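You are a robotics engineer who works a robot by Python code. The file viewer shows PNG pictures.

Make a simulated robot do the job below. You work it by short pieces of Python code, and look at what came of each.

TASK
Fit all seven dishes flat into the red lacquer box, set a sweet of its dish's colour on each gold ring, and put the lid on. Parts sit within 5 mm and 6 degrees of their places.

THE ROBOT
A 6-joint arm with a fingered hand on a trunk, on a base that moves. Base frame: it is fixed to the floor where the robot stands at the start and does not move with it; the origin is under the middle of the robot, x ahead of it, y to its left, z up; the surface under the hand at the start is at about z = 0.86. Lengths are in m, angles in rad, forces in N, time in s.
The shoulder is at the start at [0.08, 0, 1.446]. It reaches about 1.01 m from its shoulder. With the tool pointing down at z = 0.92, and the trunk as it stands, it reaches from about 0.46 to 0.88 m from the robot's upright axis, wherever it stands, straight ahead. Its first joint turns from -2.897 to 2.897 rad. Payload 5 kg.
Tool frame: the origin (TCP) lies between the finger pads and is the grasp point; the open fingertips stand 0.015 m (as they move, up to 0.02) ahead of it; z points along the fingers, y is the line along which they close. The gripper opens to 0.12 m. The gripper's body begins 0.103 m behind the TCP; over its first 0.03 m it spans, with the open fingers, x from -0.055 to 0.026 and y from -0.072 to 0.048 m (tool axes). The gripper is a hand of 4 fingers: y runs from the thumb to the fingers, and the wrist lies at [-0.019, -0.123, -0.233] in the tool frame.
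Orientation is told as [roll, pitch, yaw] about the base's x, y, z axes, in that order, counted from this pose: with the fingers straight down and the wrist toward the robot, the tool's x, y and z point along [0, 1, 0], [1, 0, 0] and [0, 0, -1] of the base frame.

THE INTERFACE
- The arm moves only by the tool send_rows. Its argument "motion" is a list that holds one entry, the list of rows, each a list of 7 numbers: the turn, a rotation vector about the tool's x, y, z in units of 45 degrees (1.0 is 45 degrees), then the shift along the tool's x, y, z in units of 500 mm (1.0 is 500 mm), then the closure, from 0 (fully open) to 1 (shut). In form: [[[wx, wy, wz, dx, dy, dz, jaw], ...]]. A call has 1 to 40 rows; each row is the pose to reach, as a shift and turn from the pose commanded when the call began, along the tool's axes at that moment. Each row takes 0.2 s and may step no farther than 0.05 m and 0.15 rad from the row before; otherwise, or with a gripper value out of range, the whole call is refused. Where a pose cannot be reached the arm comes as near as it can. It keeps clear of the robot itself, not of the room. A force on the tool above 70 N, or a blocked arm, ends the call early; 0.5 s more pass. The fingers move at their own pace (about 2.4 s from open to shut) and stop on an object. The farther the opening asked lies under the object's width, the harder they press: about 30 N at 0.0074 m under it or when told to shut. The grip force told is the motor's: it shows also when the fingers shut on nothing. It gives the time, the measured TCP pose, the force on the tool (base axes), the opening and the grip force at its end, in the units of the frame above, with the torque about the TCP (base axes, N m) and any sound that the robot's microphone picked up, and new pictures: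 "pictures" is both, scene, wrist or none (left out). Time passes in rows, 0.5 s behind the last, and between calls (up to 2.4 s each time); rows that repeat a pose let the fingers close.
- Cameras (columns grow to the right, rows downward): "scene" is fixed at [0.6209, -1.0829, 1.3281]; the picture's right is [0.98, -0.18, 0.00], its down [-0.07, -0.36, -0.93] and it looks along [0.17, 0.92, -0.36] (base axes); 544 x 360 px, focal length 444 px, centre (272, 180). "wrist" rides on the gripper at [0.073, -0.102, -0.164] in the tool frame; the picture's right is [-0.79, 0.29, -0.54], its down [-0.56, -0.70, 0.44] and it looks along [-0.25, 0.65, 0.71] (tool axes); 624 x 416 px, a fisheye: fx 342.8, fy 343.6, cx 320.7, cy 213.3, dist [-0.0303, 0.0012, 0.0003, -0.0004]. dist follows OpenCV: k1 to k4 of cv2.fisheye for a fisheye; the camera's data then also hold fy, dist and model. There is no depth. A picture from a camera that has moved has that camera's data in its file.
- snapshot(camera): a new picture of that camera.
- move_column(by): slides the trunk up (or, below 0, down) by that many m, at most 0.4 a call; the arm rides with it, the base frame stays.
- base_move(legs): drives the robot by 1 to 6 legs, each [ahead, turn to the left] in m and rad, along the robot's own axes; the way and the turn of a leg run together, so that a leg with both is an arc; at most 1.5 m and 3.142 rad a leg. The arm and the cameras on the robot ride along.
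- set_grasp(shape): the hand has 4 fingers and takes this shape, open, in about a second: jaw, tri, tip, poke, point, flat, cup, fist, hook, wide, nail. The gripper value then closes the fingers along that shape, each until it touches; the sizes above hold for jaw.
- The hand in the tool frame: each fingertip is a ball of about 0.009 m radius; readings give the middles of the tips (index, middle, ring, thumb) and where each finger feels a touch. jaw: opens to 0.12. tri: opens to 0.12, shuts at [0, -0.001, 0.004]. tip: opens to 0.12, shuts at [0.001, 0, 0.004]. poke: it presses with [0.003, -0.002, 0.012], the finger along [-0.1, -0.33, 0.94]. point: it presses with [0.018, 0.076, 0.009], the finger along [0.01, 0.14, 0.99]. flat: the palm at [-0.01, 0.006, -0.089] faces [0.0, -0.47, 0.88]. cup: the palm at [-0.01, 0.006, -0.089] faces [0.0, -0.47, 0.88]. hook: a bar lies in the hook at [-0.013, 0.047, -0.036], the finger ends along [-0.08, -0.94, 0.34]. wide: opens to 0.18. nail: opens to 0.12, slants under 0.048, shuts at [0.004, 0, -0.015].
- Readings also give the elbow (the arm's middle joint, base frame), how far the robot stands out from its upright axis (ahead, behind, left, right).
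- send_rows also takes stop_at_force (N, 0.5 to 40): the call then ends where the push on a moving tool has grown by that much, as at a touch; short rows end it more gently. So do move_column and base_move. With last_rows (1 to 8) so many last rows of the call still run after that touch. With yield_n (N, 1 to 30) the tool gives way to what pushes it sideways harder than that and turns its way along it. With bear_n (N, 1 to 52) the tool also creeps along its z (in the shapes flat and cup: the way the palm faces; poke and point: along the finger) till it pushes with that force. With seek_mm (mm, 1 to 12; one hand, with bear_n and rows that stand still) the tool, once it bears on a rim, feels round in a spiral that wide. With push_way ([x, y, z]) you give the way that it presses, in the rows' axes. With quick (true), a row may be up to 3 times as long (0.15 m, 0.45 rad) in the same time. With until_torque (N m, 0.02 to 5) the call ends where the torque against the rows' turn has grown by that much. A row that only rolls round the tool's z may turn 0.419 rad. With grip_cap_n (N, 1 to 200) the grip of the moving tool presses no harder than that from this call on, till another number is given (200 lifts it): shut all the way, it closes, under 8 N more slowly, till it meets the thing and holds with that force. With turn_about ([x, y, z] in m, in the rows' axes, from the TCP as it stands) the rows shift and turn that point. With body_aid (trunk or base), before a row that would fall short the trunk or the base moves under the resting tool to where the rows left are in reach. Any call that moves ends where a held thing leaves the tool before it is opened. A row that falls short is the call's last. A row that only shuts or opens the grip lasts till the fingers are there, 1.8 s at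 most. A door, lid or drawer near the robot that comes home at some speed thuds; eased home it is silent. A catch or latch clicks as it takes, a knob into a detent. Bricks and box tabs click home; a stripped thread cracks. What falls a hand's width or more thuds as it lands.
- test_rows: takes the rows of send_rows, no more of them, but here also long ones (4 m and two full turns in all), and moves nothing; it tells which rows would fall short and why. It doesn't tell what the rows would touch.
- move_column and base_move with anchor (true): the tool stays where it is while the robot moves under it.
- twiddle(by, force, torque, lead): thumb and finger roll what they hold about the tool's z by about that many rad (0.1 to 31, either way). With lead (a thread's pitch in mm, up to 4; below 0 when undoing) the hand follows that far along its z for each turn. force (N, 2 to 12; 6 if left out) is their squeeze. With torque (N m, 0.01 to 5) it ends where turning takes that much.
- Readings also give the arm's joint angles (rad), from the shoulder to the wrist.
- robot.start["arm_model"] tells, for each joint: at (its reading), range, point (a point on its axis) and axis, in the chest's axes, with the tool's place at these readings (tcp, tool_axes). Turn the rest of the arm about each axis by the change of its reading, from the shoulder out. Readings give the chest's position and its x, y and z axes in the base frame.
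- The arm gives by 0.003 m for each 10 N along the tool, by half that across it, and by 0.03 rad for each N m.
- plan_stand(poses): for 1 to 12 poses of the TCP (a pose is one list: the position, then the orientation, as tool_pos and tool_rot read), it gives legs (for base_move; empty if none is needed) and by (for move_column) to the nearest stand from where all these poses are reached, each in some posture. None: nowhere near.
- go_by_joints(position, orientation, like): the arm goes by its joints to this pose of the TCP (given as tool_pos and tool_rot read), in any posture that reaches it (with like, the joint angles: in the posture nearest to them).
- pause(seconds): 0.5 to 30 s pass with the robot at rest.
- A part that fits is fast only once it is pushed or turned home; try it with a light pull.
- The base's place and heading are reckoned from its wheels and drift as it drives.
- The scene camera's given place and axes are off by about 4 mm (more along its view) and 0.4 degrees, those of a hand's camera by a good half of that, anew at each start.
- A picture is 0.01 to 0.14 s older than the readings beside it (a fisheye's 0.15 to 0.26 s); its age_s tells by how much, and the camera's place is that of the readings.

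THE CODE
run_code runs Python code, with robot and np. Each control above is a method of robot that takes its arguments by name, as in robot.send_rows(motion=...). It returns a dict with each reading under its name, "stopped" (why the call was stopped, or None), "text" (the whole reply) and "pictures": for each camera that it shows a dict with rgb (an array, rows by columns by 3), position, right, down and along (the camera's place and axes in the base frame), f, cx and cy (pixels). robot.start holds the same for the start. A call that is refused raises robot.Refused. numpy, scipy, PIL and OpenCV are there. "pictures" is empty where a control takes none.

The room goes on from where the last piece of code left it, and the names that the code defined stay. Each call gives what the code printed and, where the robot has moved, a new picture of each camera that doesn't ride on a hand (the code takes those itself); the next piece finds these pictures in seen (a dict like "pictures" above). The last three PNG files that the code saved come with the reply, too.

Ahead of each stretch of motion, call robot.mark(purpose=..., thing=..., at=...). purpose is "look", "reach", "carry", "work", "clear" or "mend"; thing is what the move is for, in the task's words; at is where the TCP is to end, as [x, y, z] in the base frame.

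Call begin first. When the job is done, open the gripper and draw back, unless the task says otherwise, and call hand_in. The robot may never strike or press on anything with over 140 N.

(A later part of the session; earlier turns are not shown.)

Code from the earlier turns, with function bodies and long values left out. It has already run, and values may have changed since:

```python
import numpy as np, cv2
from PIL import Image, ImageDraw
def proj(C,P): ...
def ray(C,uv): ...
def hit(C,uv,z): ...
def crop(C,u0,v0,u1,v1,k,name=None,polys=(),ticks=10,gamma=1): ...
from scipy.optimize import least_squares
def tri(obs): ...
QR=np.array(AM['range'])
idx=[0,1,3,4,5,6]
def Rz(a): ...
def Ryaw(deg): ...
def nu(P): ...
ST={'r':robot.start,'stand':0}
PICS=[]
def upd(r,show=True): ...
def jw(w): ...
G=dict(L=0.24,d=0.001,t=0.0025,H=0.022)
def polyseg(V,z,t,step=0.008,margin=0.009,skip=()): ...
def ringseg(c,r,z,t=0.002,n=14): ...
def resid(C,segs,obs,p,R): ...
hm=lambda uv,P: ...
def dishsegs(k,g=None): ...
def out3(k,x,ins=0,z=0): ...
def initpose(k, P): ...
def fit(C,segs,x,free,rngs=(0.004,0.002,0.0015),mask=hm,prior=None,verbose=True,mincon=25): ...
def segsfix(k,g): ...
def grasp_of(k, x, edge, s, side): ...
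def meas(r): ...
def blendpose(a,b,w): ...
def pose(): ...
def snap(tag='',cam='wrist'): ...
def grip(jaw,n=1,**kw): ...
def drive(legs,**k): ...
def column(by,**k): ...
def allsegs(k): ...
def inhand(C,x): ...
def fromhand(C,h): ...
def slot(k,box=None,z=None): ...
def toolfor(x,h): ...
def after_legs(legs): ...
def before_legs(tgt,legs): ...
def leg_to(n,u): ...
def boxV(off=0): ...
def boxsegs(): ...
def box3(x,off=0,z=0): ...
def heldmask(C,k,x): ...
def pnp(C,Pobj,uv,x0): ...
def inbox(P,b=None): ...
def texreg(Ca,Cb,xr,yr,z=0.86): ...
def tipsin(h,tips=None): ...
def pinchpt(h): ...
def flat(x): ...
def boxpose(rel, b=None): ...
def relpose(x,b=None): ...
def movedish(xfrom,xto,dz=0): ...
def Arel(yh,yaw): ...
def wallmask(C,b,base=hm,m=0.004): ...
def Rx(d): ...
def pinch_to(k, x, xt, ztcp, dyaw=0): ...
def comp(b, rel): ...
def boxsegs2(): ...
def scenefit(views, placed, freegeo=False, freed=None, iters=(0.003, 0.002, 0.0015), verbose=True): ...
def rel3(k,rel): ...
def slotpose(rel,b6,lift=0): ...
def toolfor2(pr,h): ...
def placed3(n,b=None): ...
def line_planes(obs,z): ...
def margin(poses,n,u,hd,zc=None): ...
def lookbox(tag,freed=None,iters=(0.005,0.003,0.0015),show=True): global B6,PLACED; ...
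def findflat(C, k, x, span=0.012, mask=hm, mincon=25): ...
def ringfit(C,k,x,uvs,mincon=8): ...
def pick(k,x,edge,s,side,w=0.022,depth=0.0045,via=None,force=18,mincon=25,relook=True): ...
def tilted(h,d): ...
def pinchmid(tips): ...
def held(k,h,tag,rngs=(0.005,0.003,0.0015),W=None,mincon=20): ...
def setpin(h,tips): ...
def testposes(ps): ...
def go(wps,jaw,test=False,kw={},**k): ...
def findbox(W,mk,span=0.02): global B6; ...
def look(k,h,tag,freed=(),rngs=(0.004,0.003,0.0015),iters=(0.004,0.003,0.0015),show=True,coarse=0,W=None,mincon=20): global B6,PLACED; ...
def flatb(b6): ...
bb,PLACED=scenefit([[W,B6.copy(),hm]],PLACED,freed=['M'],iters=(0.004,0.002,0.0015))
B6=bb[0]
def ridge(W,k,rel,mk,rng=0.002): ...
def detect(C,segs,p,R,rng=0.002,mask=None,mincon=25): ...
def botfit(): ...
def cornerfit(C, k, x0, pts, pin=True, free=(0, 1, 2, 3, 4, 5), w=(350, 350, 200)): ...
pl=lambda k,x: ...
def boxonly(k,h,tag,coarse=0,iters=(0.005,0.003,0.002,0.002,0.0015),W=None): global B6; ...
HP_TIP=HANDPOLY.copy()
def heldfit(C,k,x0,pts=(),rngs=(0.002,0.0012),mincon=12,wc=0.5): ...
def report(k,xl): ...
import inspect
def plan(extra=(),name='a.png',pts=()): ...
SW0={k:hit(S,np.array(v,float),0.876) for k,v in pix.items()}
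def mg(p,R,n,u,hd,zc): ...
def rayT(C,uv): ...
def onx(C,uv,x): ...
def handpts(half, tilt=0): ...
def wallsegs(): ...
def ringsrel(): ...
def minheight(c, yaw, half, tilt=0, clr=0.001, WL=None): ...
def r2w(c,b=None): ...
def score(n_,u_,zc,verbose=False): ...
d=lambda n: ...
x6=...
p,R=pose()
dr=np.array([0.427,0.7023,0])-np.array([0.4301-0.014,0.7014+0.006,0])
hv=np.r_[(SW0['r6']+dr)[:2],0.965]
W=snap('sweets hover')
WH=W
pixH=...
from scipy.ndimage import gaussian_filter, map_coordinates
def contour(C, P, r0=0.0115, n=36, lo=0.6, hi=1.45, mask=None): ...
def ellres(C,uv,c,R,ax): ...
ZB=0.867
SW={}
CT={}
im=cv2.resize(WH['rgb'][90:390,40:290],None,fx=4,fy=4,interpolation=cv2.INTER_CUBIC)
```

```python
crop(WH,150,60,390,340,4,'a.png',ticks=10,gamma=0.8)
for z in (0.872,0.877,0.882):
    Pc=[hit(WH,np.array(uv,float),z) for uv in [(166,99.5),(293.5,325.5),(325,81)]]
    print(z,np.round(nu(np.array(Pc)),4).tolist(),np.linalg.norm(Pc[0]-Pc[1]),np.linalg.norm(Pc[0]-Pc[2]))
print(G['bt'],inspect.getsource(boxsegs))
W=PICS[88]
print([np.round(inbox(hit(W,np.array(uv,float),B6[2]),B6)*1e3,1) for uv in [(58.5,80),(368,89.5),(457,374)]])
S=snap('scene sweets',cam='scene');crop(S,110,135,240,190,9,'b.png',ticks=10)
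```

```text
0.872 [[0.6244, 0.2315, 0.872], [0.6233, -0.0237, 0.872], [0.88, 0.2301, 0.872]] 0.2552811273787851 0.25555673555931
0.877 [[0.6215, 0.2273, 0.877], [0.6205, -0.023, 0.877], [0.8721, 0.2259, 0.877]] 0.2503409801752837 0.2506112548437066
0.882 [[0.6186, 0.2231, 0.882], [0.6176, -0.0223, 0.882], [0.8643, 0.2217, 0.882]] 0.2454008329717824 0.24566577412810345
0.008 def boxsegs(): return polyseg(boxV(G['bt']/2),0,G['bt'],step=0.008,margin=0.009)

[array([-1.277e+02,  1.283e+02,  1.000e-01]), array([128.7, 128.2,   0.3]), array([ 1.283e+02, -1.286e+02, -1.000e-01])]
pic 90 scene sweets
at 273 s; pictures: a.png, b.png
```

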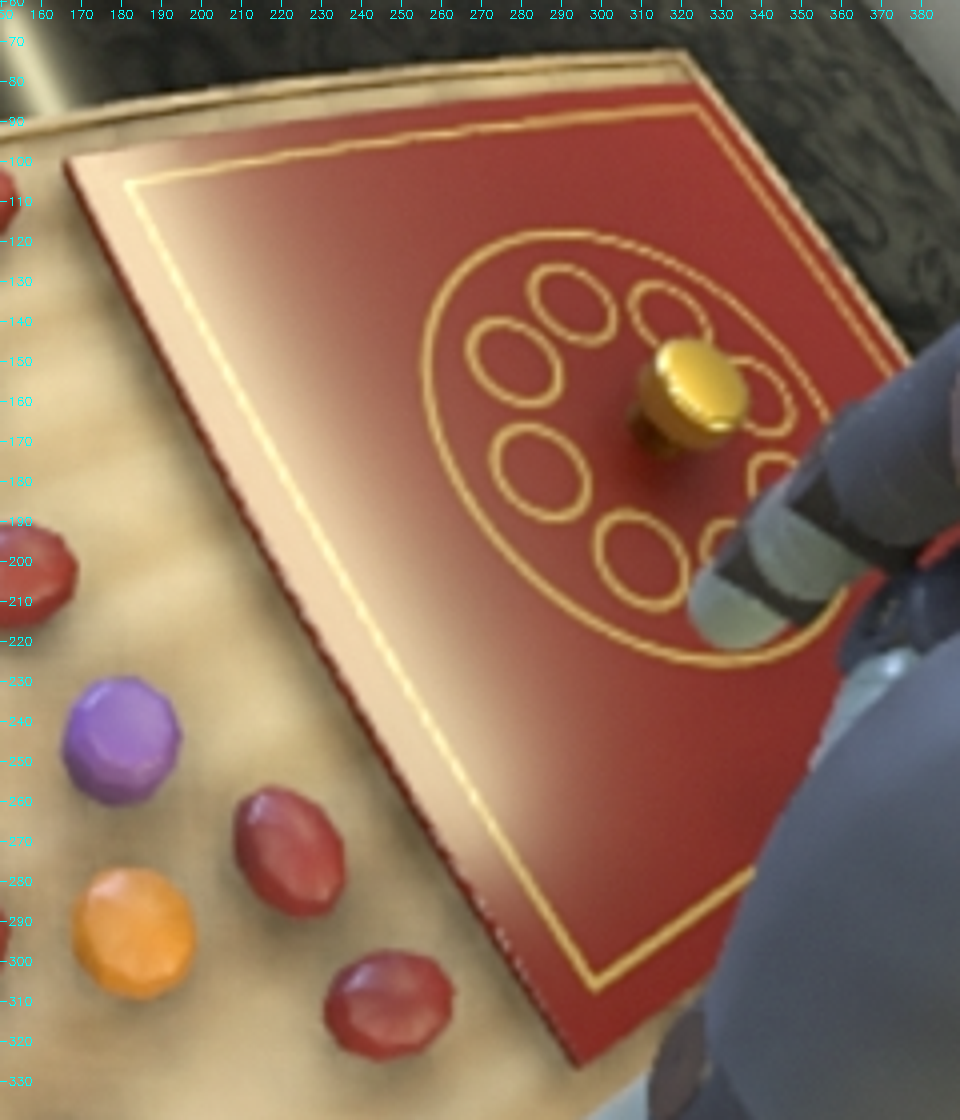

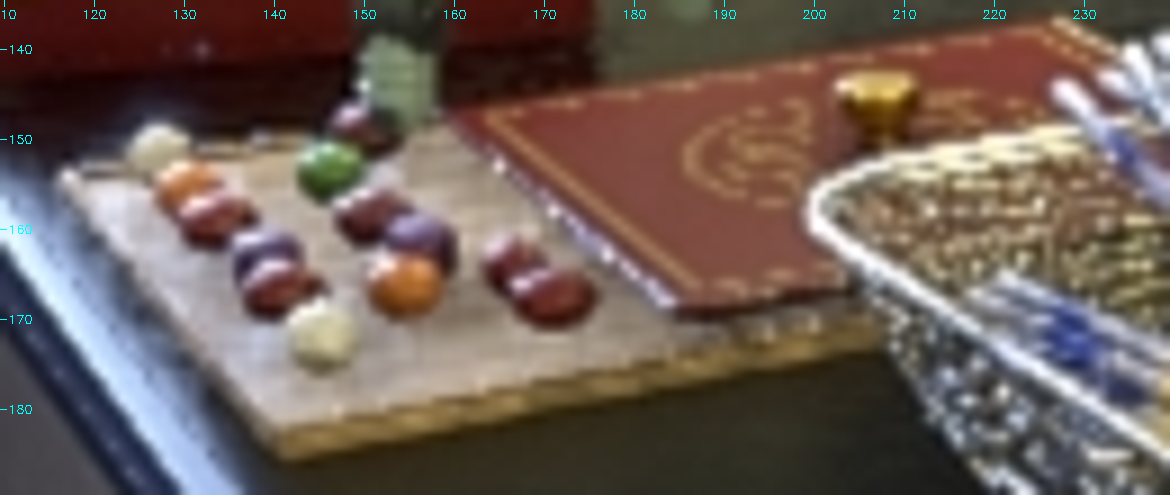

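```python
CH={'w':0.0112,'o':0.010,'r':0.0095,'p':0.0112,'g':0.0108}
def fitsweet(C,k,c0=None,mask=None,show=True,zfree=False,r0=None):
    s=SW[k];c0=s['c'] if c0 is None else c0
    for it in range(2):
        uv=contour(C,c0,r0=0.0118,lo=0.7 if it else 0.5,hi=1.35 if it else 1.5,mask=mask)
        f=lambda y:ellres(C,uv,np.r_[y[:2],y[2] if zfree else c0[2]],Rz(s['yaw']),s['ax'])
        r=least_squares(f,c0,loss='soft_l1',f_scale=0.3,x_scale=0.001);c0=np.r_[r.x[:2],r.x[2] if zfree else c0[2]]
    if show: print(k,np.round(c0,4),'n',len(uv),'mad %.2f'%np.median(abs(r.fun)),'moved',np.round((c0-s['c'])*1e3,1))
    return c0,uv
for k in SW:
    cc=CH[k[0]];s=SW[k];uv=CT[k]
    if k[0]=='r':
        f=lambda y:ellres(WH,uv,np.r_[y[:2],ZB+cc],Rz(y[2]),np.array([0.01435,0.011,cc]))
        y=least_squares(f,[*s['c'][:2],s['yaw']],loss='soft_l1',f_scale=0.2,x_scale=[.001,.001,.1]).x;SW[k]=dict(c=np.r_[y[:2],ZB+cc],yaw=y[2],ax=np.array([0.01435,0.011,cc]))
    else:
        rr={'w':0.0114,'o':0.0123,'p':0.012,'g':0.0119}[k[0]]
        f=lambda y:ellres(WH,uv,np.r_[y[:2],ZB+cc],np.eye(3),np.array([rr,rr,cc]))
        r=least_squares(f,s['c'][:2],loss='soft_l1',f_scale=0.2,x_scale=.001);SW[k]=dict(c=np.r_[r.x,ZB+cc],yaw=0,ax=np.array([rr,rr,cc]))
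def halfw(k,yaw):
    s=SW[k];a=np.radians(yaw)-s['yaw'];return np.hypot(s['ax'][0]*np.cos(a),s['ax'][1]*np.sin(a))
def pickclear(k,yaw,left,marg=0.004,hz=0.013):
    P,r=handpts(halfw(k,yaw)+0.009+marg);Q=(P-[0,0,0.004])@Ryaw(yaw).T+np.r_[SW[k]['c'][:2],ZB+hz];cl=0.02
    for j in left:
        if j==k: continue
        s=SW[j];D=(Q-s['c'])@Rz(s['yaw']);n=np.linalg.norm(D,axis=1);rad=np.linalg.norm(D/n[:,None]*s['ax'],axis=1)
        cl=min(cl,np.min(n-rad-r))
    return cl
LEFT=list(SW);ys=list(range(-60,81,10));print('     ',ys)
for k in SW: print(k.ljust(3),round(np.degrees(SW[k]['yaw'])),[int(round(pickclear(k,y,LEFT)*1e3)) for y in ys])
x,y,h=ST['r']['robot x, y, heading'];BN,BU,BH=nu([x,y,0])[0],nu([x,y,0])[1],h;ZC=ST['r']['chest position'][2];print(BN,BU,ZC)
def jm(P,yaw,tilt=0,zs=(0.885,0.94)):
    w=9
    for z in zs:
        q,e=mg(np.r_[P[:2],z],Ryaw(yaw)@Rx(tilt),BN,BU,BH,ZC);w=min(w,np.min(np.minimum(q-QR[:,0],QR[:,1]-q)[idx]) if e<1e-3 else -1)
    return w
for k in SW: print(k.ljust(3),[round(float(jm(SW[k]['c'],y)),2) for y in ys])
```

```text
[-60, -50, -40, -30, -20, -10, 0, 10, 20, 30, 40, 50, 60, 70, 80]
w1  0 [-7, -2, 4, 9, 14, 18, 16, 14, 16, 19, 20, 17, 12, 8, 4]
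o1  0 [-8, -4, 1, 7, 2, -4, -7, -8, -5, 1, 7, 13, 11, 6, 0]
r1  21 [-5, -2, 2, 2, -3, -6, -6, -1, 4, 5, 0, -1, 0, 4, -1]
p1  0 [-10, -6, -1, 2, 1, -4, -6, -5, -1, 3, -2, -4, -3, -1, -5]
r2  20 [-8, -5, -1, -4, -9, -12, -12, -9, -4, -2, -3, 0, 2, -3, -8]
w2  0 [4, 7, 11, 15, 20, 20, 20, 17, 14, 8, 2, -2, -4, -3, 1]
r3  24 [16, 20, 20, 20, 20, 20, 20, 20, 20, 19, 13, 8, 4, 1, 1]
g   0 [0, 4, 9, 11, 7, 3, 0, -1, 0, 3, 8, 6, 1, -3, -4]
r4  8 [-11, -7, -1, 4, 3, 0, 0, 2, 7, 5, 2, 1, 2, 5, 5]
p2  0 [-5, -9, -11, -10, -5, -1, 0, 0, 3, 6, 4, 2, -2, -6, -8]
o2  0 [3, 3, -2, -4, -6, -9, -9, -11, -11, -10, -6, -1, -6, -11, -14]
r5  110 [-11, -7, -9, -7, -4, 0, -4, -7, -8, -7, -4, 0, 4, 2, -2]
r6  7 [-9, -7, -3, 2, 2, 4, 7, 12, 17, 20, 15, 11, 6, 2, -3]
-0.002933574915698839 0.3913971565280131 1.3718
w1  [0.0, 0.08, 0.15, 0.22, 0.28, 0.33, 0.36, 0.36, 0.35, 0.33, 0.28, 0.23, 0.17, 0.11, 0.04]
o1  [0.05, 0.12, 0.2, 0.26, 0.31, 0.35, 0.37, 0.37, 0.35, 0.32, 0.27, 0.21, 0.15, 0.09, 0.02]
r1  [0.09, 0.17, 0.24, 0.3, 0.34, 0.37, 0.38, 0.37, 0.35, 0.31, 0.26, 0.2, 0.14, 0.07, 0.0]
p1  [0.15, 0.22, 0.29, 0.34, 0.38, 0.4, 0.4, 0.39, 0.36, 0.31, 0.26, 0.2, 0.14, 0.07, 0.0]
r2  [0.19, 0.26, 0.32, 0.37, 0.4, 0.41, 0.41, 0.39, 0.36, 0.31, 0.26, 0.2, 0.13, 0.07, 0.0]
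w2  [0.25, 0.32, 0.37, 0.41, 0.43, 0.44, 0.43, 0.41, 0.37, 0.32, 0.26, 0.2, 0.14, 0.08, 0.02]
r3  [0.09, 0.17, 0.24, 0.3, 0.36, 0.4, 0.43, 0.44, 0.44, 0.41, 0.38, 0.33, 0.27, 0.21, 0.15]
g   [0.11, 0.18, 0.25, 0.31, 0.36, 0.4, 0.42, 0.42, 0.4, 0.37, 0.33, 0.28, 0.22, 0.16, 0.09]
r4  [0.16, 0.23, 0.3, 0.36, 0.4, 0.43, 0.44, 0.43, 0.41, 0.37, 0.33, 0.27, 0.21, 0.15, 0.09]
p2  [0.22, 0.29, 0.35, 0.4, 0.44, 0.46, 0.46, 0.45, 0.43, 0.39, 0.34, 0.28, 0.22, 0.16, 0.1]
o2  [0.24, 0.31, 0.37, 0.41, 0.44, 0.46, 0.46, 0.44, 0.41, 0.37, 0.32, 0.26, 0.2, 0.14, 0.08]
r5  [0.28, 0.35, 0.41, 0.45, 0.49, 0.51, 0.51, 0.5, 0.47, 0.43, 0.38, 0.33, 0.27, 0.22, 0.17]
r6  [0.33, 0.39, 0.45, 0.49, 0.52, 0.54, 0.54, 0.52, 0.49, 0.45, 0.4, 0.35, 0.29, 0.25, 0.21]
at 273 s; pictures: none, as the robot has not moved
```

```python
WL=wallsegs();RR=ringsrel();Bw=np.r_[B6[:4]]
def bestplace(n,half,tilts=(0,),yr=(-70,116),top=3,clr=0.001):
    o=[]
    for t in tilts:
        for y in np.arange(yr[0],yr[1],2.5):
            o.append((minheight(RR[n],y,half,t,clr,WL),y,t))
    o.sort();res=[]
    for h,y,t in o:
        if any(abs(y-b[1])<20 and t==b[2] for b in res): continue
        m=jm(r2w(RR[n]),y+np.degrees(Bw[3]),t,zs=(0.885,0.935))
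        if m>0.04: res.append((round(h*1e3,1),float(y),t,round(float(m),2)))
        if len(res)>=top: break
    return res
for n in RR:
    half={'A':0.0252,'B':0.0252,'M':0.0233,'P':0.023,'S':0.0224,'Q':0.023}[n[0]]
    print(n,bestplace(n,half),'|',bestplace(n,half,tilts=(-8,),top=2), '| short', bestplace(n,0.022,top=1) if n[0] in 'AB' else '')
```

```text
A.0 [(np.float64(11.4), 20.0, 0, 0.72), (np.float64(28.5), 0.0, 0, 0.63), (np.float64(31.7), -20.0, 0, 0.53)] | [(np.float64(11.5), 20.0, -8, 0.82), (np.float64(24.1), 0.0, -8, 0.71)] | short [(np.float64(9.5), 20.0, 0, 0.72)]
A.1 [(np.float64(24.0), 90.0, 0, 0.45), (np.float64(26.1), 5.0, 0, 0.52), (np.float64(29.6), 70.0, 0, 0.54)] | [(np.float64(24.9), -7.5, -8, 0.54), (np.float64(27.9), -27.5, -8, 0.38)] | short [(np.float64(21.0), 90.0, 0, 0.45)]
A.2 [(np.float64(9.5), -20.0, 0, 0.33), (np.float64(26.7), 0.0, 0, 0.45), (np.float64(30.2), -40.0, 0, 0.2)] | [(np.float64(11.5), -25.0, -8, 0.34), (np.float64(28.3), -5.0, -8, 0.5)] | short [(np.float64(9.5), -20.0, 0, 0.33)]
B.0 [(np.float64(24.4), 95.0, 0, 0.35), (np.float64(25.8), -62.5, 0, 0.29), (np.float64(30.0), 75.0, 0, 0.54)] | [(np.float64(27.3), -57.5, -8, 0.33), (np.float64(28.4), 95.0, -8, 0.27)] | short [(np.float64(21.2), 95.0, 0, 0.35)]
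B.1 [(np.float64(24.2), 0.0, 0, 0.54), (np.float64(27.2), 82.5, 0, 0.48), (np.float64(29.5), 20.0, 0, 0.61)] | [(np.float64(25.8), 97.5, -8, 0.45), (np.float64(28.4), 0.0, -8, 0.65)] | short [(np.float64(21.1), 0.0, 0, 0.54)]
B.2 [(np.float64(9.5), 62.5, 0, 0.74), (np.float64(27.8), 82.5, 0, 0.17), (np.float64(38.6), 42.5, 0, 0.77)] | [(np.float64(11.5), 60.0, -8, 0.82), (np.float64(22.2), 80.0, -8, 0.54)] | short [(np.float64(9.5), 60.0, 0, 0.74)]
M.0 [(np.float64(22.5), 105.0, 0, 0.07), (np.float64(29.5), 85.0, 0, 0.2), (np.float64(31.9), 65.0, 0, 0.32)] | [(np.float64(16.8), 105.0, -8, 0.12), (np.float64(25.7), 85.0, -8, 0.29)] | short 
M.1 [(np.float64(21.9), -22.5, 0, 0.21), (np.float64(28.9), -2.5, 0, 0.34), (np.float64(31.7), 17.5, 0, 0.41)] | [(np.float64(16.2), -22.5, -8, 0.3), (np.float64(25.0), -2.5, -8, 0.47)] | short 
P.0 [(np.float64(21.4), 112.5, 0, 0.22), (np.float64(30.3), 92.5, 0, 0.33), (np.float64(32.3), 72.5, 0, 0.43)] | [(np.float64(15.1), 115.0, -8, 0.24), (np.float64(26.3), 95.0, -8, 0.39)] | short 
P.1 [(np.float64(18.9), 112.5, 0, 0.13), (np.float64(29.1), 92.5, 0, 0.26), (np.float64(30.9), 72.5, 0, 0.37)] | [(np.float64(19.6), 115.0, -8, 0.16), (np.float64(31.6), 95.0, -8, 0.31)] | short 
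S1.0 [(np.float64(30.1), -7.5, 0, 0.49), (np.float64(31.8), -27.5, 0, 0.38), (np.float64(32.2), 12.5, 0, 0.56)] | [(np.float64(28.9), 10.0, -8, 0.69), (np.float64(33.4), -10.0, -8, 0.59)] | short 
S2.0 [(np.float64(29.7), 92.5, 0, 0.31), (np.float64(30.9), 112.5, 0, 0.2), (np.float64(30.9), -5.0, 0, 0.38)] | [(np.float64(28.6), 77.5, -8, 0.48), (np.float64(29.3), 57.5, -8, 0.6)] | short 
Q.0 [(np.float64(11.1), -2.5, 0, 0.43), (np.float64(11.1), 87.5, 0, 0.3), (np.float64(24.3), -22.5, 0, 0.31)] | [(np.float64(11.2), -5.0, -8, 0.53), (np.float64(11.2), 85.0, -8, 0.38)] | short
at 273 s; pictures: none, as the robot has not moved
```

```python
PM=np.array([0.001,-0.0005,0.0037])
def tcpfor(P,R): return np.array(P)-R@PM
def showW(W,name='b.png',box=(200,220,400,400),k=5,pts=()):
    u0,v0,u1,v1=box;im=cv2.resize(W['rgb'][v0:v1,u0:u1],None,fx=k,fy=k,interpolation=cv2.INTER_CUBIC)
    im=(255*(im/255.)**0.8).astype(np.uint8)
    for q in pts: cv2.circle(im,(int((q[0]-u0+.5)*k),int((q[1]-v0+.5)*k)),2,(0,255,255),-1)
    Image.fromarray(im).save(name)
k='r6';yaw=10;R=Ryaw(yaw);c=SW[k]['c'];wo=2*halfw(k,yaw)+0.009
robot.mark(purpose='reach',thing='red sweet',at=[float(c[0]),float(c[1]),0.883])
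go([(tcpfor(np.r_[c[:2],ZB+0.042],R),R)],jw(wo),v=0.025,wr=0.1,jaw0=0,jspan=(0,0.9),hold=1)
W=snap('low r6');print(W['tips'])
c2,uv=fitsweet(W,k);c3,_=fitsweet(W,k,zfree=True)
print(tri([(WH,proj(WH,c)),(W,proj(W,c2))]))
showW(W,pts=uv)
print(HP_TIP)
```

```text
t 275.1 stop None pos [0.5536, 0.2071, 0.9127] rpy [ 0.1  0.1 10.5] F [-0.6, 1.0, -0.3] T [0.01, 0.0, 0.02] w 0.0385 gf 0.1
  | joints allow a turn about the tool's z of: [2.443, -1.396]
pic 91 low r6
[[-0.0005  0.0272  0.0049]
 [-0.0119 -0.0047 -0.0554]
 [-0.0331 -0.0084 -0.0661]
 [ 0.0001 -0.0278  0.0026]]
r6 [0.5567 0.2085 0.8765] n 36 mad 0.20 moved [2.8 1.1 0. ]
r6 [0.5559 0.2088 0.8778] n 36 mad 0.20 moved [2.  1.4 1.3]
(array([0.55563703, 0.20803712, 0.87565963]), [array([ 1.4, -0.9]), array([-0.8,  1.8])])
[[624 225]
 [560 178]
 [520 165]
 [470 135]
 [430 122]
 [400 128]
 [345 185]
 [318 228]
 [298 256]
 [292 270]
 [300 276]
 [286 290]
 [286 305]
 [300 325]
 [340 355]
 [375 355]
 [460 305]
 [490 370]
 [540 416]
 [624 416]]
at 275 s; pictures: scene, b.png
```

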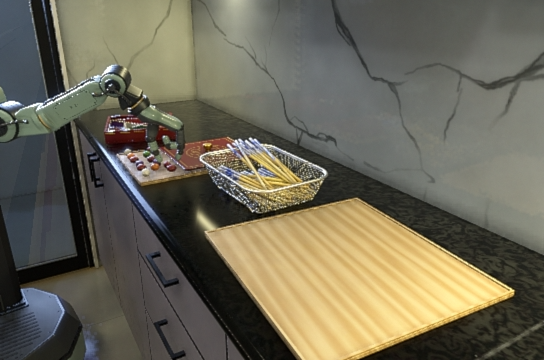

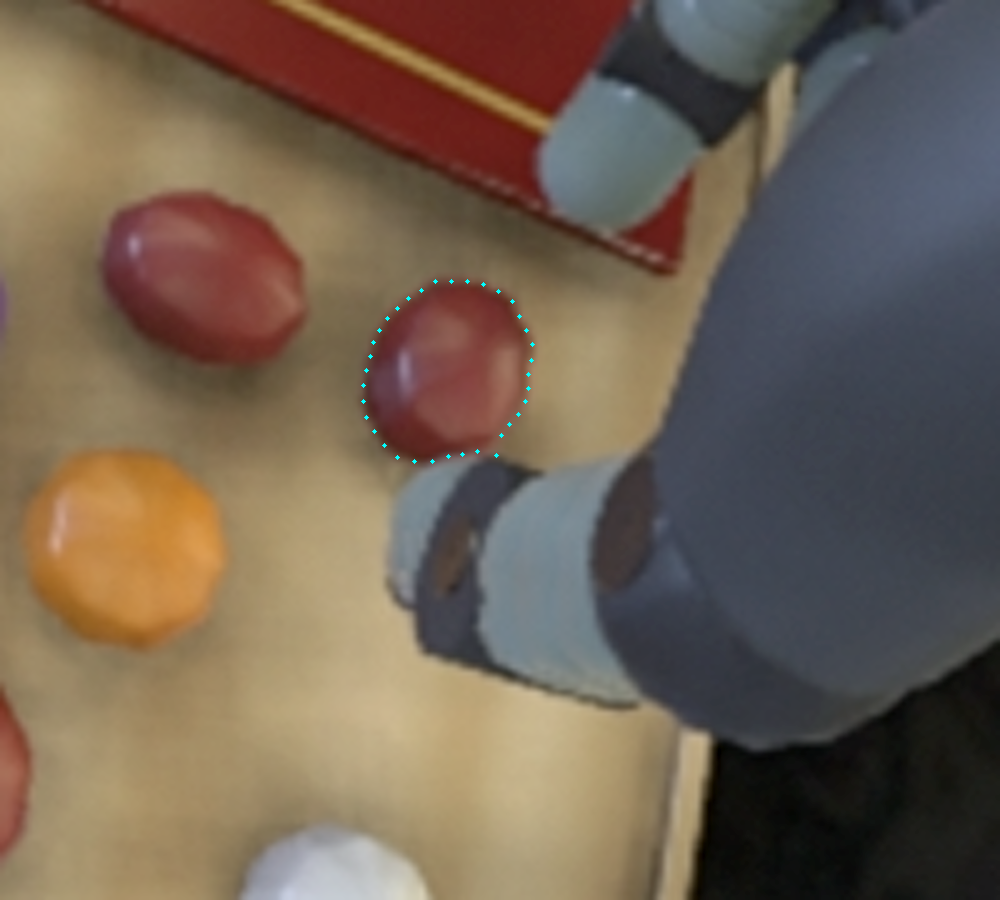

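```python
PM=np.array([0.0005,-0.0003,0.0037])
c=(c2+c3)/2;SW[k]['c']=np.r_[c[:2],SW[k]['c'][2]]
r=go([(tcpfor(np.r_[c[:2],ZB+0.0132],R),R)],jw(wo),v=0.008,acc=1.5,kw=dict(stop_at_force=3.5))
W=snap('round r6')
c2,uv=fitsweet(W,k);c3,_=fitsweet(W,k,zfree=True)
print('in tool',np.round((c2-W['tp'])@W['tR']*1e3,1),np.round((c3-W['tp'])@W['tR']*1e3,1),W['tips'][[0,3]])
showW(W,pts=uv)
```

```text
t 277.0 stop stopped in row 6: the force on the tool changed by as much as was asked; the commanded pose now lies on the row's line, as far along as the tool got pos [0.5552, 0.2085, 0.8906] rpy [ 0.2  0.1 10.1] F [-1.6, -0.2, 2.2] T [0.01, -0.02, -0.02] w 0.0358 gf 0.0
  | touch: [[0.0038, 0.0332, 0.012], -, -, -]
  | joints allow a turn about the tool's z of: [2.269, -1.396]
  | stopped in row 6: the force on the tool changed by as much as was asked; the commanded pose now lies on the row's line, as far along as the tool got
pic 92 round r6
r6 [0.5549 0.2094 0.8765] n 36 mad 0.23 moved [-1.4  0.7  0. ]
r6 [0.5532 0.2101 0.8791] n 35 mad 0.22 moved [-3.1  1.4  2.6]
in tool [ 1.6 -0.6 13.7] [ 2.6 -2.1 11.1] [[-0.0005  0.0272  0.0049]
 [ 0.     -0.0283  0.0035]]
at 277 s; pictures: scene, b.png
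```

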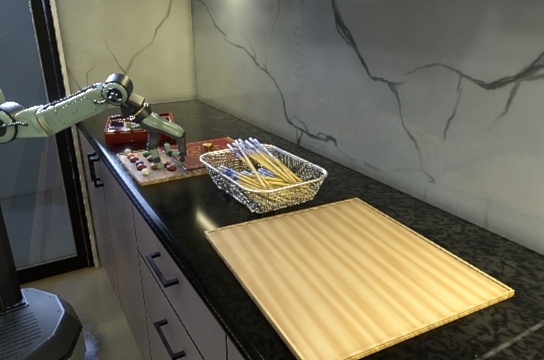

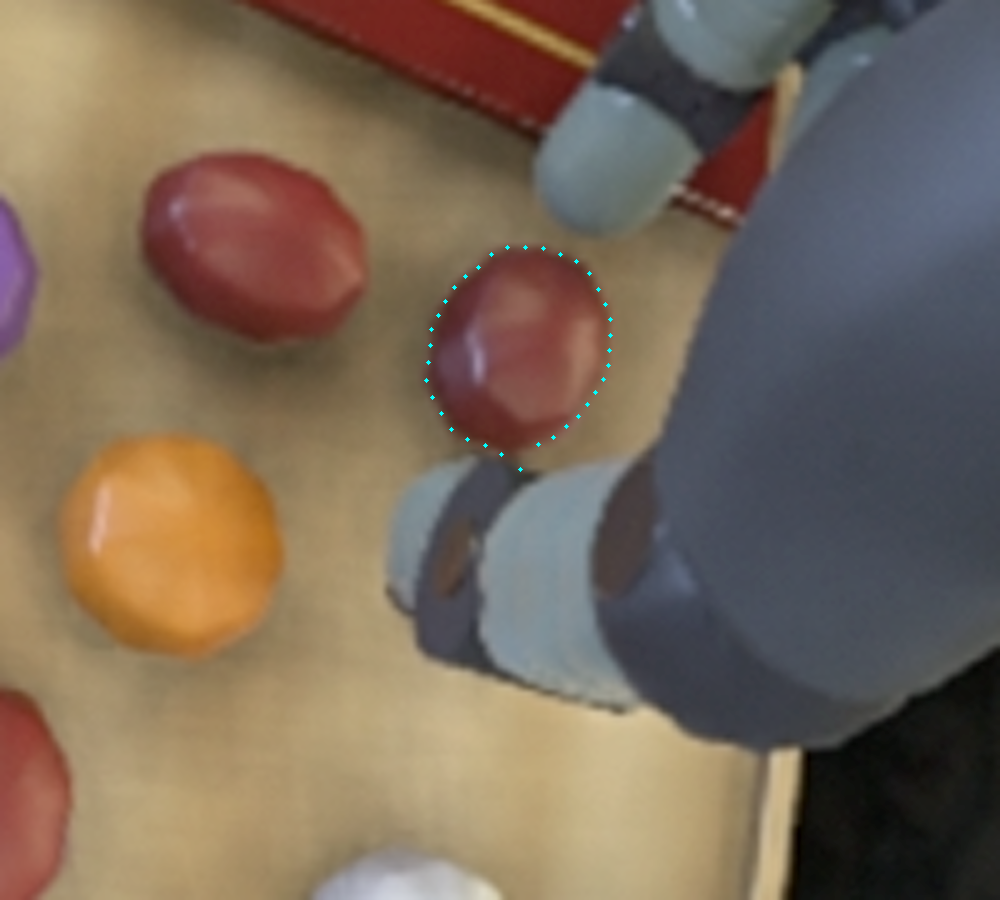

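```python
W91,W92=PICS[91],PICS[92]
crop(W91,280,230,360,290,10,'a.png',ticks=5,gamma=0.7)
print('lid corner',tri([(WH,(293.5,325.5)),(W91,(333.8,272.3))]))
ct=W92['tp']+W92['tR']@[0.0038,0.0332,0.012];print('contact',ct,nu(ct),proj(W92,ct))
for z in (0.872,0.876,0.879):
    print(z,[np.round(nu(hit(W92,np.array(uv,float),z)),4) for uv in [(252,220),(305,244.5),(345,262)]])
for kk in ('r5','o2'):
    a,_=fitsweet(W91,kk,show=False);b,_=fitsweet(W92,kk,show=False);print(kk,tri([(WH,proj(WH,SW[kk]['c'])),(W91,proj(W91,a)),(W92,proj(W92,b))]),fitsweet(W92,kk,zfree=True)[0])
crop(W92,0,0,624,416,2,'b.png',ticks=20,gamma=0.7)
```

```text
lid corner (array([0.59398142, 0.18823085, 0.87709254]), [array([ 1.8, -1.3]), array([-0.9,  2.4])])
contact [0.58776676 0.2174596  0.87821099] [0.6266697  0.00659842 0.87821099] [317.89471993 245.57637834]
0.872 [array([0.6263, 0.054 , 0.872 ]), array([0.6271, 0.0133, 0.872 ]), array([ 0.6281, -0.0208,  0.872 ])]
0.876 [array([0.6237, 0.0549, 0.876 ]), array([0.6244, 0.0152, 0.876 ]), array([ 0.6254, -0.0182,  0.876 ])]
0.879 [array([0.6217, 0.0556, 0.879 ]), array([0.6224, 0.0165, 0.879 ]), array([ 0.6234, -0.0163,  0.879 ])]
r5 [0.5408 0.2435 0.8771] n 36 mad 0.16 moved [0.7 2.  0.6]
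r5 (array([0.54243049, 0.24263603, 0.87447706]), [array([ 1.5, -0.8]), array([-1.7,  1.5]), array([0.8, 0.5])]) [0.5408471  0.24348125 0.87708528]
o2 [0.5048 0.2308 0.8777] n 36 mad 0.13 moved [0.6 2.1 0.7]
o2 (array([0.50642012, 0.22968941, 0.87383915]), [array([ 1.6, -0.6]), array([-1.6,  1.7]), array([0.7, 0.2])]) [0.50484676 0.23078228 0.87774536]
at 277 s; pictures: a.png, b.png
```

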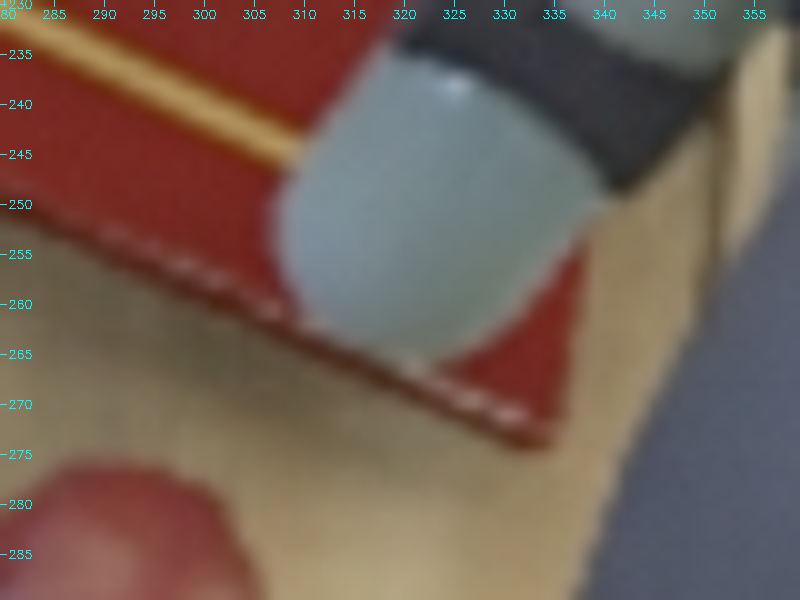

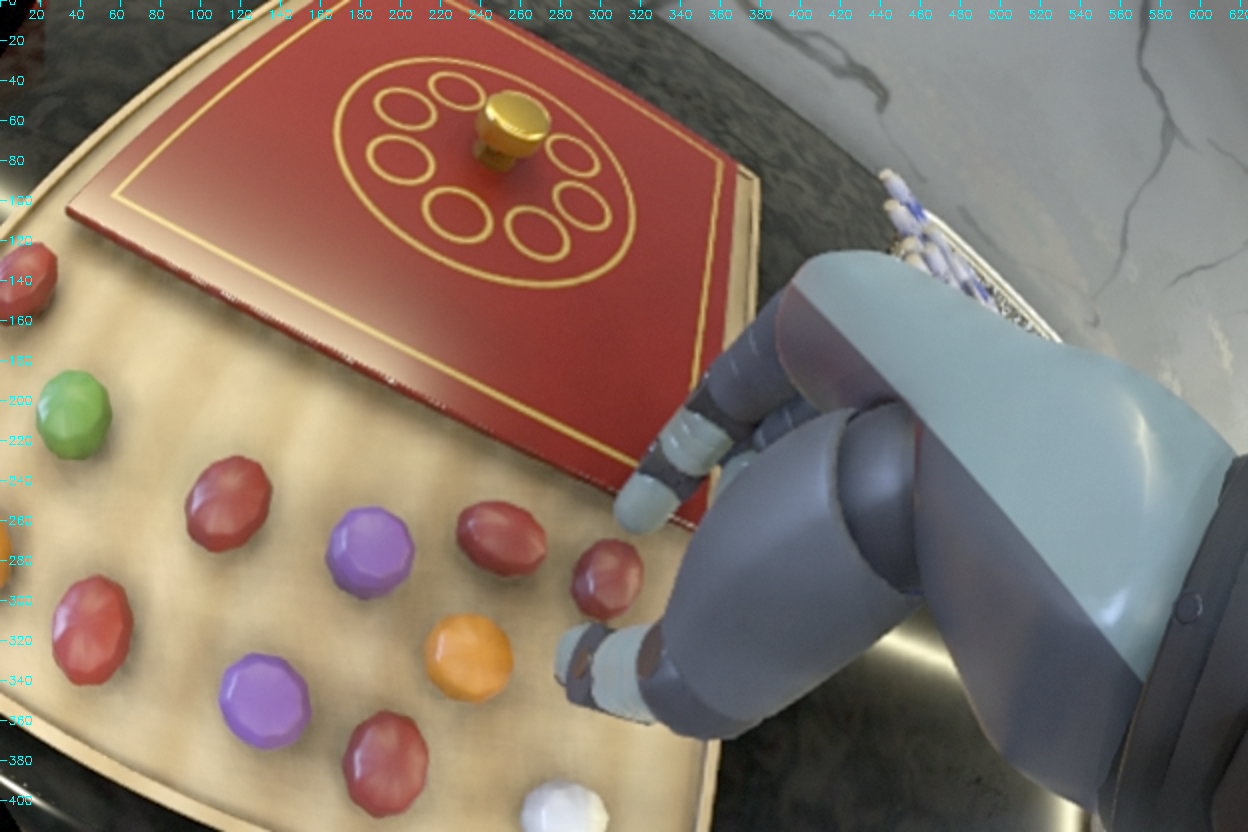

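```python
p,R=pose()
robot.mark(purpose='reach',thing='red sweet',at=[float(v) for v in p+R@[0.001,-0.004,0.005]])
r=go([(p+R@[0.0012,-0.004,0.0005],R),(p+R@[0.0012,-0.0045,0.0055],R)],jw(0.032),v=0.003,blend=0.002,acc=1,kw=dict(stop_at_force=3.5))
W=snap('round r6 b')
c2,uv=fitsweet(W,k);c3,_=fitsweet(W,k,zfree=True)
print('in tool',np.round((c2-W['tp'])@W['tR']*1e3,1),np.round((c3-W['tp'])@W['tR']*1e3,1),W['tips'][[0,3]])
showW(W,pts=uv)
```

```text
t 278.2 stop None pos [0.5507, 0.2079, 0.8838] rpy [ 0.1  0.3 10. ] F [0.0, 0.1, 0.0] T [0.01, 0.0, 0.0] w 0.0311 gf 0.1
  | joints allow a turn about the tool's z of: [2.269, -1.396]
pic 93 round r6 b
r6 [0.5493 0.2076 0.8765] n 34 mad 0.33 moved [-6.9 -1.1  0. ]
r6 [0.529  0.2148 0.9065] n 32 mad 0.60 moved [-27.2   6.1  30. ]
in tool [-0.4 -1.6  8.1] [ 10.3 -20.4 -21.8] [[ 0.0009  0.0249  0.0054]
 [-0.0002 -0.0261  0.0028]]
at 278 s; pictures: scene, b.png
```

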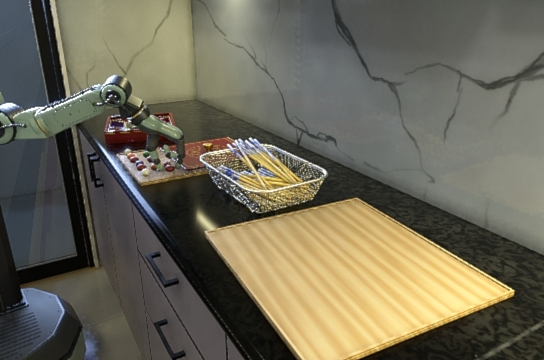

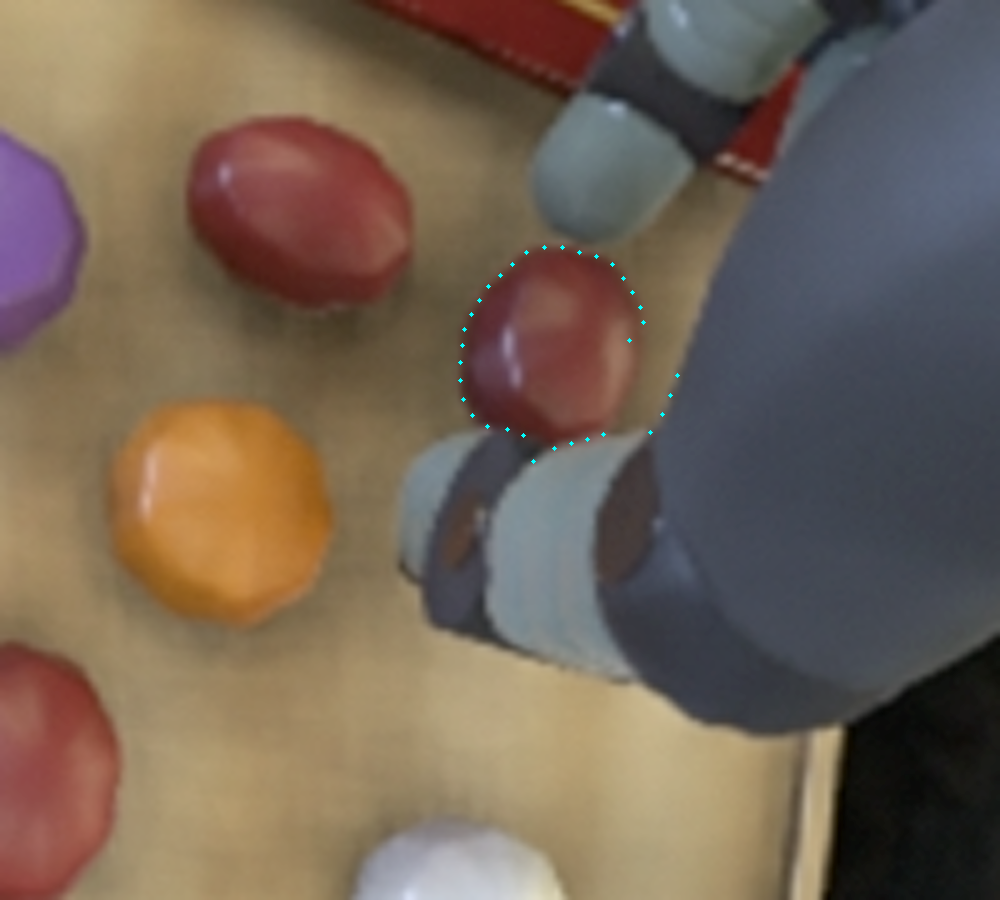

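```python
def fmask(W):
    t=W['tips'];T=lambda P:W['tp']+W['tR']@np.array(P)
    sph=[(t[0],0.0098),(t[0]+[0.001,0.012,-0.007],0.0105),(t[3],0.0100),(t[3]+[0,-0.009,-0.0105],0.0112),(t[3]+[0,-0.013,-0.025],0.0118),(t[3]+[0,-0.017,-0.04],0.0125)]
    cs=[(T(c)-W['position'],r) for c,r in sph]
    body=np.array([[331,305],[334,285],[345,258],[365,232],[400,200],[624,200],[624,416],[345,358],[322,335]],np.float32)
    def m(uv,P=None):
        d=ray(W,np.array(uv,float));d=d/np.linalg.norm(d)
        for c,r in cs:
            if np.linalg.norm(c-d*(c@d))<r+0.0008: return True
        return cv2.pointPolygonTest(body,(float(uv[0]),float(uv[1])),True)>-2
    return m
def heldsweet(W,k,hs=None,yaw=None,show=True):
    hs=np.array([0.0005,-0.0005,0.006]) if hs is None else hs
    s=SW[k];Rs=W['tR']@s['Rh'];mk=fmask(W);c0=W['tp']+W['tR']@hs;mid=(W['tips'][0]+W['tips'][3])/2
    for it in range(2):
        uv=contour(W,c0,r0=0.0118,lo=0.7,hi=1.35,mask=mk,n=48)
        f=lambda y:np.r_[ellres(W,uv,y,Rs,s['ax']),((y-W['tp'])@W['tR']-mid)[1]*1500]
        r=least_squares(f,c0,loss='soft_l1',f_scale=0.3,x_scale=0.001);c0=r.x
    h=(c0-W['tp'])@W['tR']
    if show: print('held',k,np.round(h*1e3,1),'n',len(uv),'mad %.2f'%np.median(abs(r.fun)),'mid',np.round(mid*1e3,1))
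    return h,uv
SW[k]['Rh']=W['tR'].T@Rz(SW[k]['yaw'])
robot.mark(purpose='carry',thing='red sweet',at=[float(v) for v in np.r_[r2w(RR['A.0']),0.886]])
grip(1.0,1,grip_cap_n=5)
W=snap('gripped r6');h,uv=heldsweet(W,k);showW(W,'a.png',pts=uv)
p,R=pose()
go([(p+[0,0,0.03],R)],1.0,v=0.01,acc=2)
W=snap('lifted r6');h,uv=heldsweet(W,k);showW(W,pts=uv)
```

```text
t 279.3 stop None pos [0.5508, 0.2079, 0.8839] rpy [ 0.1  0.2 10. ] F [0.5, 1.0, 0.1] T [0.03, -0.01, 0.03] w 0.0236 gf 4.8
  | mean force: [-0.11, 0.0, 0.24]
  | touch: [[0.0003, 0.0116, 0.0069], -, -, [-0.0012, -0.0147, 0.0076]]
  | joints allow a turn about the tool's z of: [2.269, -1.396]
tips [[0.0021, 0.0195, 0.0052], [-0.0126, -0.0051, -0.0599], [-0.0318, -0.0077, -0.071], [-0.0001, -0.0228, 0.0036]]
pic 94 gripped r6
held r6 [-2.4 -1.7 12. ] n 24 mad 0.25 mid [ 1.  -1.7  4.4]
t 280.6 stop stopped in row 5: the held thing left the tool; the commanded pose is now the measured one pos [0.5509, 0.2102, 0.8983] rpy [ 0.1  0.2 10. ] F [0.2, -0.5, -0.7] T [0.0, 0.02, -0.06] w 0.0088 gf 0.0
  | joints allow a turn about the tool's z of: [2.269, -1.396]
  | stopped in row 5: the held thing left the tool; the commanded pose is now the measured one
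pic 95 lifted r6
held r6 [ 2.  -1.5  5.8] n 11 mad 1.48 mid [ 1.2 -1.5  3.9]
at 281 s; pictures: scene, a.png, b.png
```

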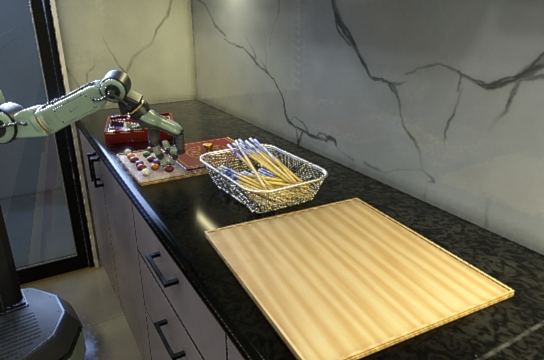

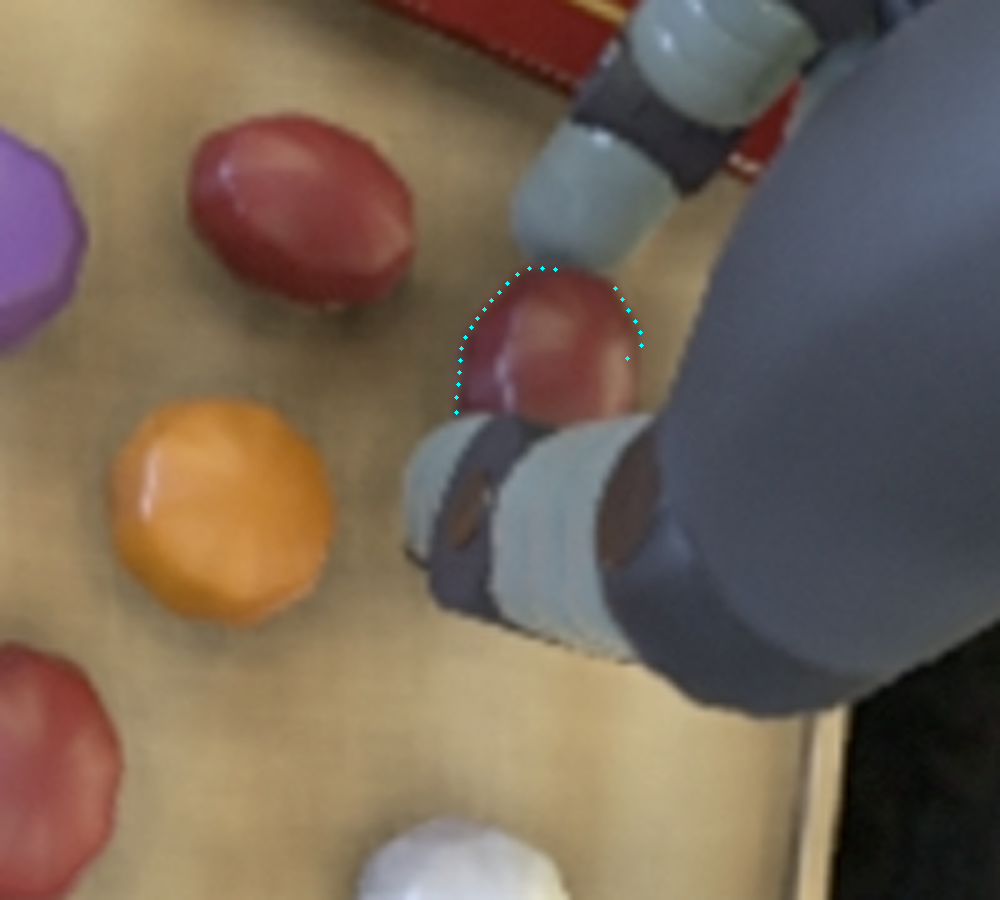

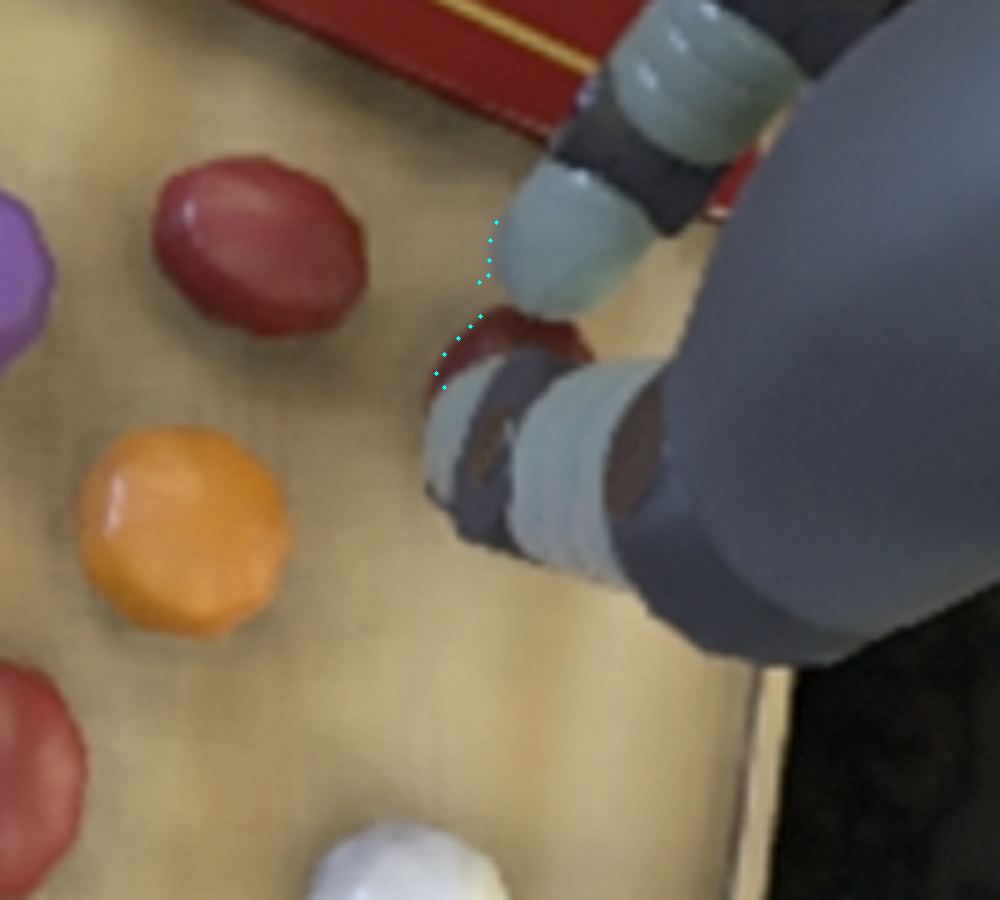

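```python
p,R=pose()
robot.mark(purpose='mend',thing='red sweet',at=[float(p[0]),float(p[1]),0.880])
grip(jw(0.036),1)
W=snap('r6 again')
for kk in SW: SW[kk]['c'][2]-=0.002
ZB=0.865
c0=hit(W,np.array([302.,299.]),SW[k]['c'][2])
c2,uv=fitsweet(W,k,c0=c0,mask=fmask(W));c3,_=fitsweet(W,k,c0=c2,zfree=True,mask=fmask(W))
print('in tool',np.round((c2-W['tp'])@W['tR']*1e3,1),np.round((c3-W['tp'])@W['tR']*1e3,1),W['tips'][[0,3]],nu(c2))
showW(W,pts=uv)
```

```text
t 281.9 stop None pos [0.5508, 0.2102, 0.8983] rpy [ 0.1  0.2 10. ] F [-0.1, 0.1, -1.0] T [0.0, 0.02, -0.01] w 0.0346 gf 0.0
  | mean force: [-0.2, -0.22, -0.02]
  | joints allow a turn about the tool's z of: [2.269, -1.396]
tips [[0.0004, 0.0258, 0.0052], [-0.0113, -0.004, -0.055], [-0.0335, -0.0078, -0.0646], [0.0006, -0.0286, 0.0037]]
pic 96 r6 again
r6 [0.5494 0.2033 0.8745] n 24 mad 0.31 moved [-6.9 -5.3  0. ]
r6 [0.5439 0.2056 0.8828] n 23 mad 0.12 moved [-12.4  -3.1   8.3]
in tool [-4.3 -2.6 23.6] [-1.2 -7.7 15.3] [[ 0.0004  0.0258  0.0052]
 [ 0.0006 -0.0286  0.0037]] [0.58574549 0.00624635 0.8745    ]
at 282 s; pictures: scene, b.png
```

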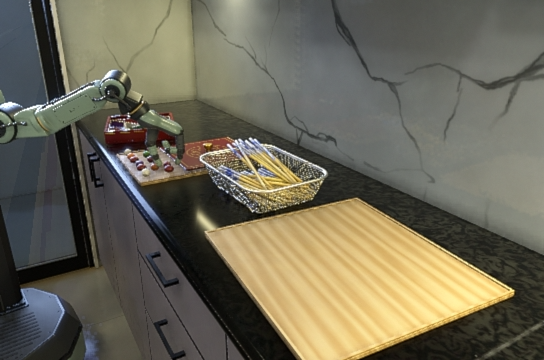

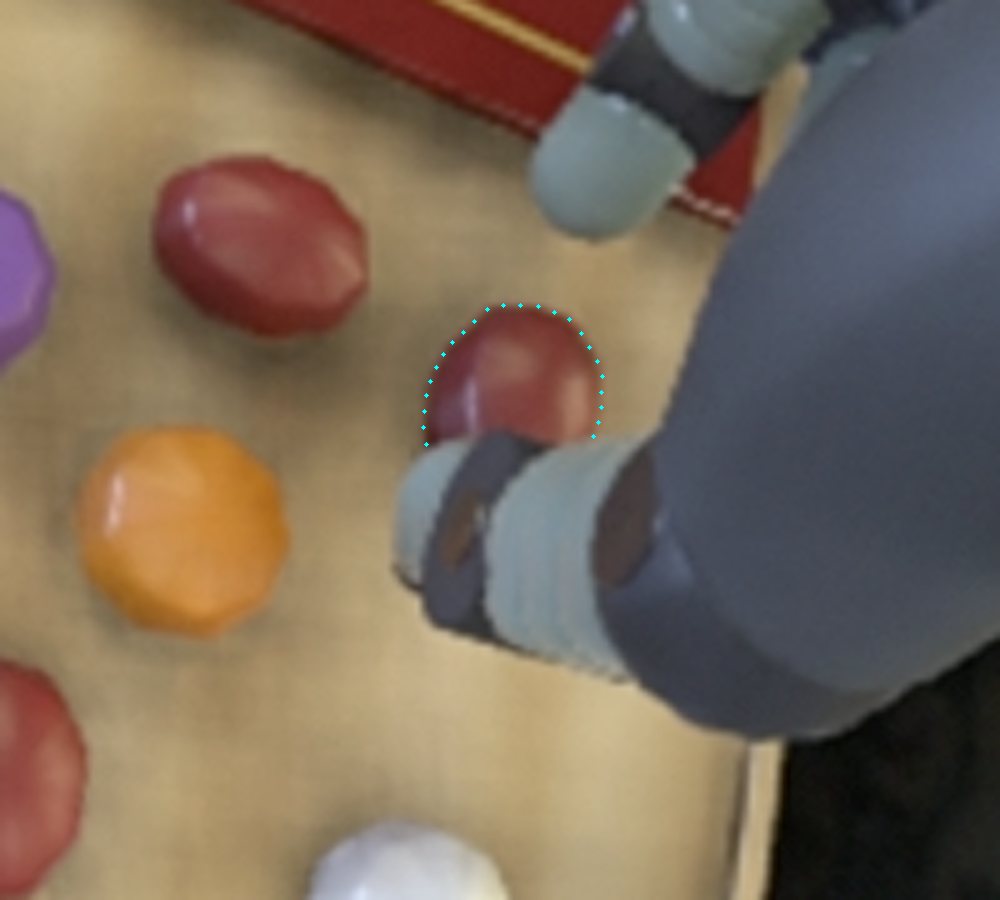

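```python
SW[k]['c']=c2
p,R=pose()
t=tcpfor(np.r_[c2[:2],0.89],R)+R@[-0.0003,-0.0005,0]
r=go([(np.r_[t[:2],0.893],R),(np.r_[t[:2],0.877],R)],jw(0.033),v=0.004,blend=0.003,acc=1,kw=dict(stop_at_force=3.5))
W=snap('r6 down')
c2,uv=fitsweet(W,k,mask=fmask(W));c3,_=fitsweet(W,k,c0=c2,zfree=True,mask=fmask(W))
print('in tool',np.round((c2-W['tp'])@W['tR']*1e3,1),np.round((c3-W['tp'])@W['tR']*1e3,1),W['tips'][[0,3]],nu(c2))
showW(W,pts=uv)
```

```text
t 283.8 stop stopped in row 7: the force on the tool changed by as much as was asked; the commanded pose now lies on the row's line, as far along as the tool got pos [0.5504, 0.2046, 0.8836] rpy [ 0.1  0.2 10. ] F [-1.0, 0.1, 0.1] T [0.0, -0.02, -0.04] w 0.0342 gf 0.1
  | touch: [[0.0038, 0.0275, 0.0161], -, -, -]
  | joints allow a turn about the tool's z of: [2.269, -1.396]
  | stopped in row 7: the force on the tool changed by as much as was asked; the commanded pose now lies on the row's line, as far along as the tool got
pic 97 r6 down
r6 [0.5489 0.204  0.8745] n 28 mad 0.31 moved [-0.5  0.7  0. ]
r6 [0.5458 0.2053 0.8791] n 27 mad 0.21 moved [-3.6  2.   4.6]
in tool [ 0.5 -1.8  9.2] [ 2.3 -4.6  4.6] [[ 0.0004  0.0248  0.0052]
 [ 0.     -0.0273  0.0033]] [0.58551092 0.00706399 0.8745    ]
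at 284 s; pictures: scene, b.png
```

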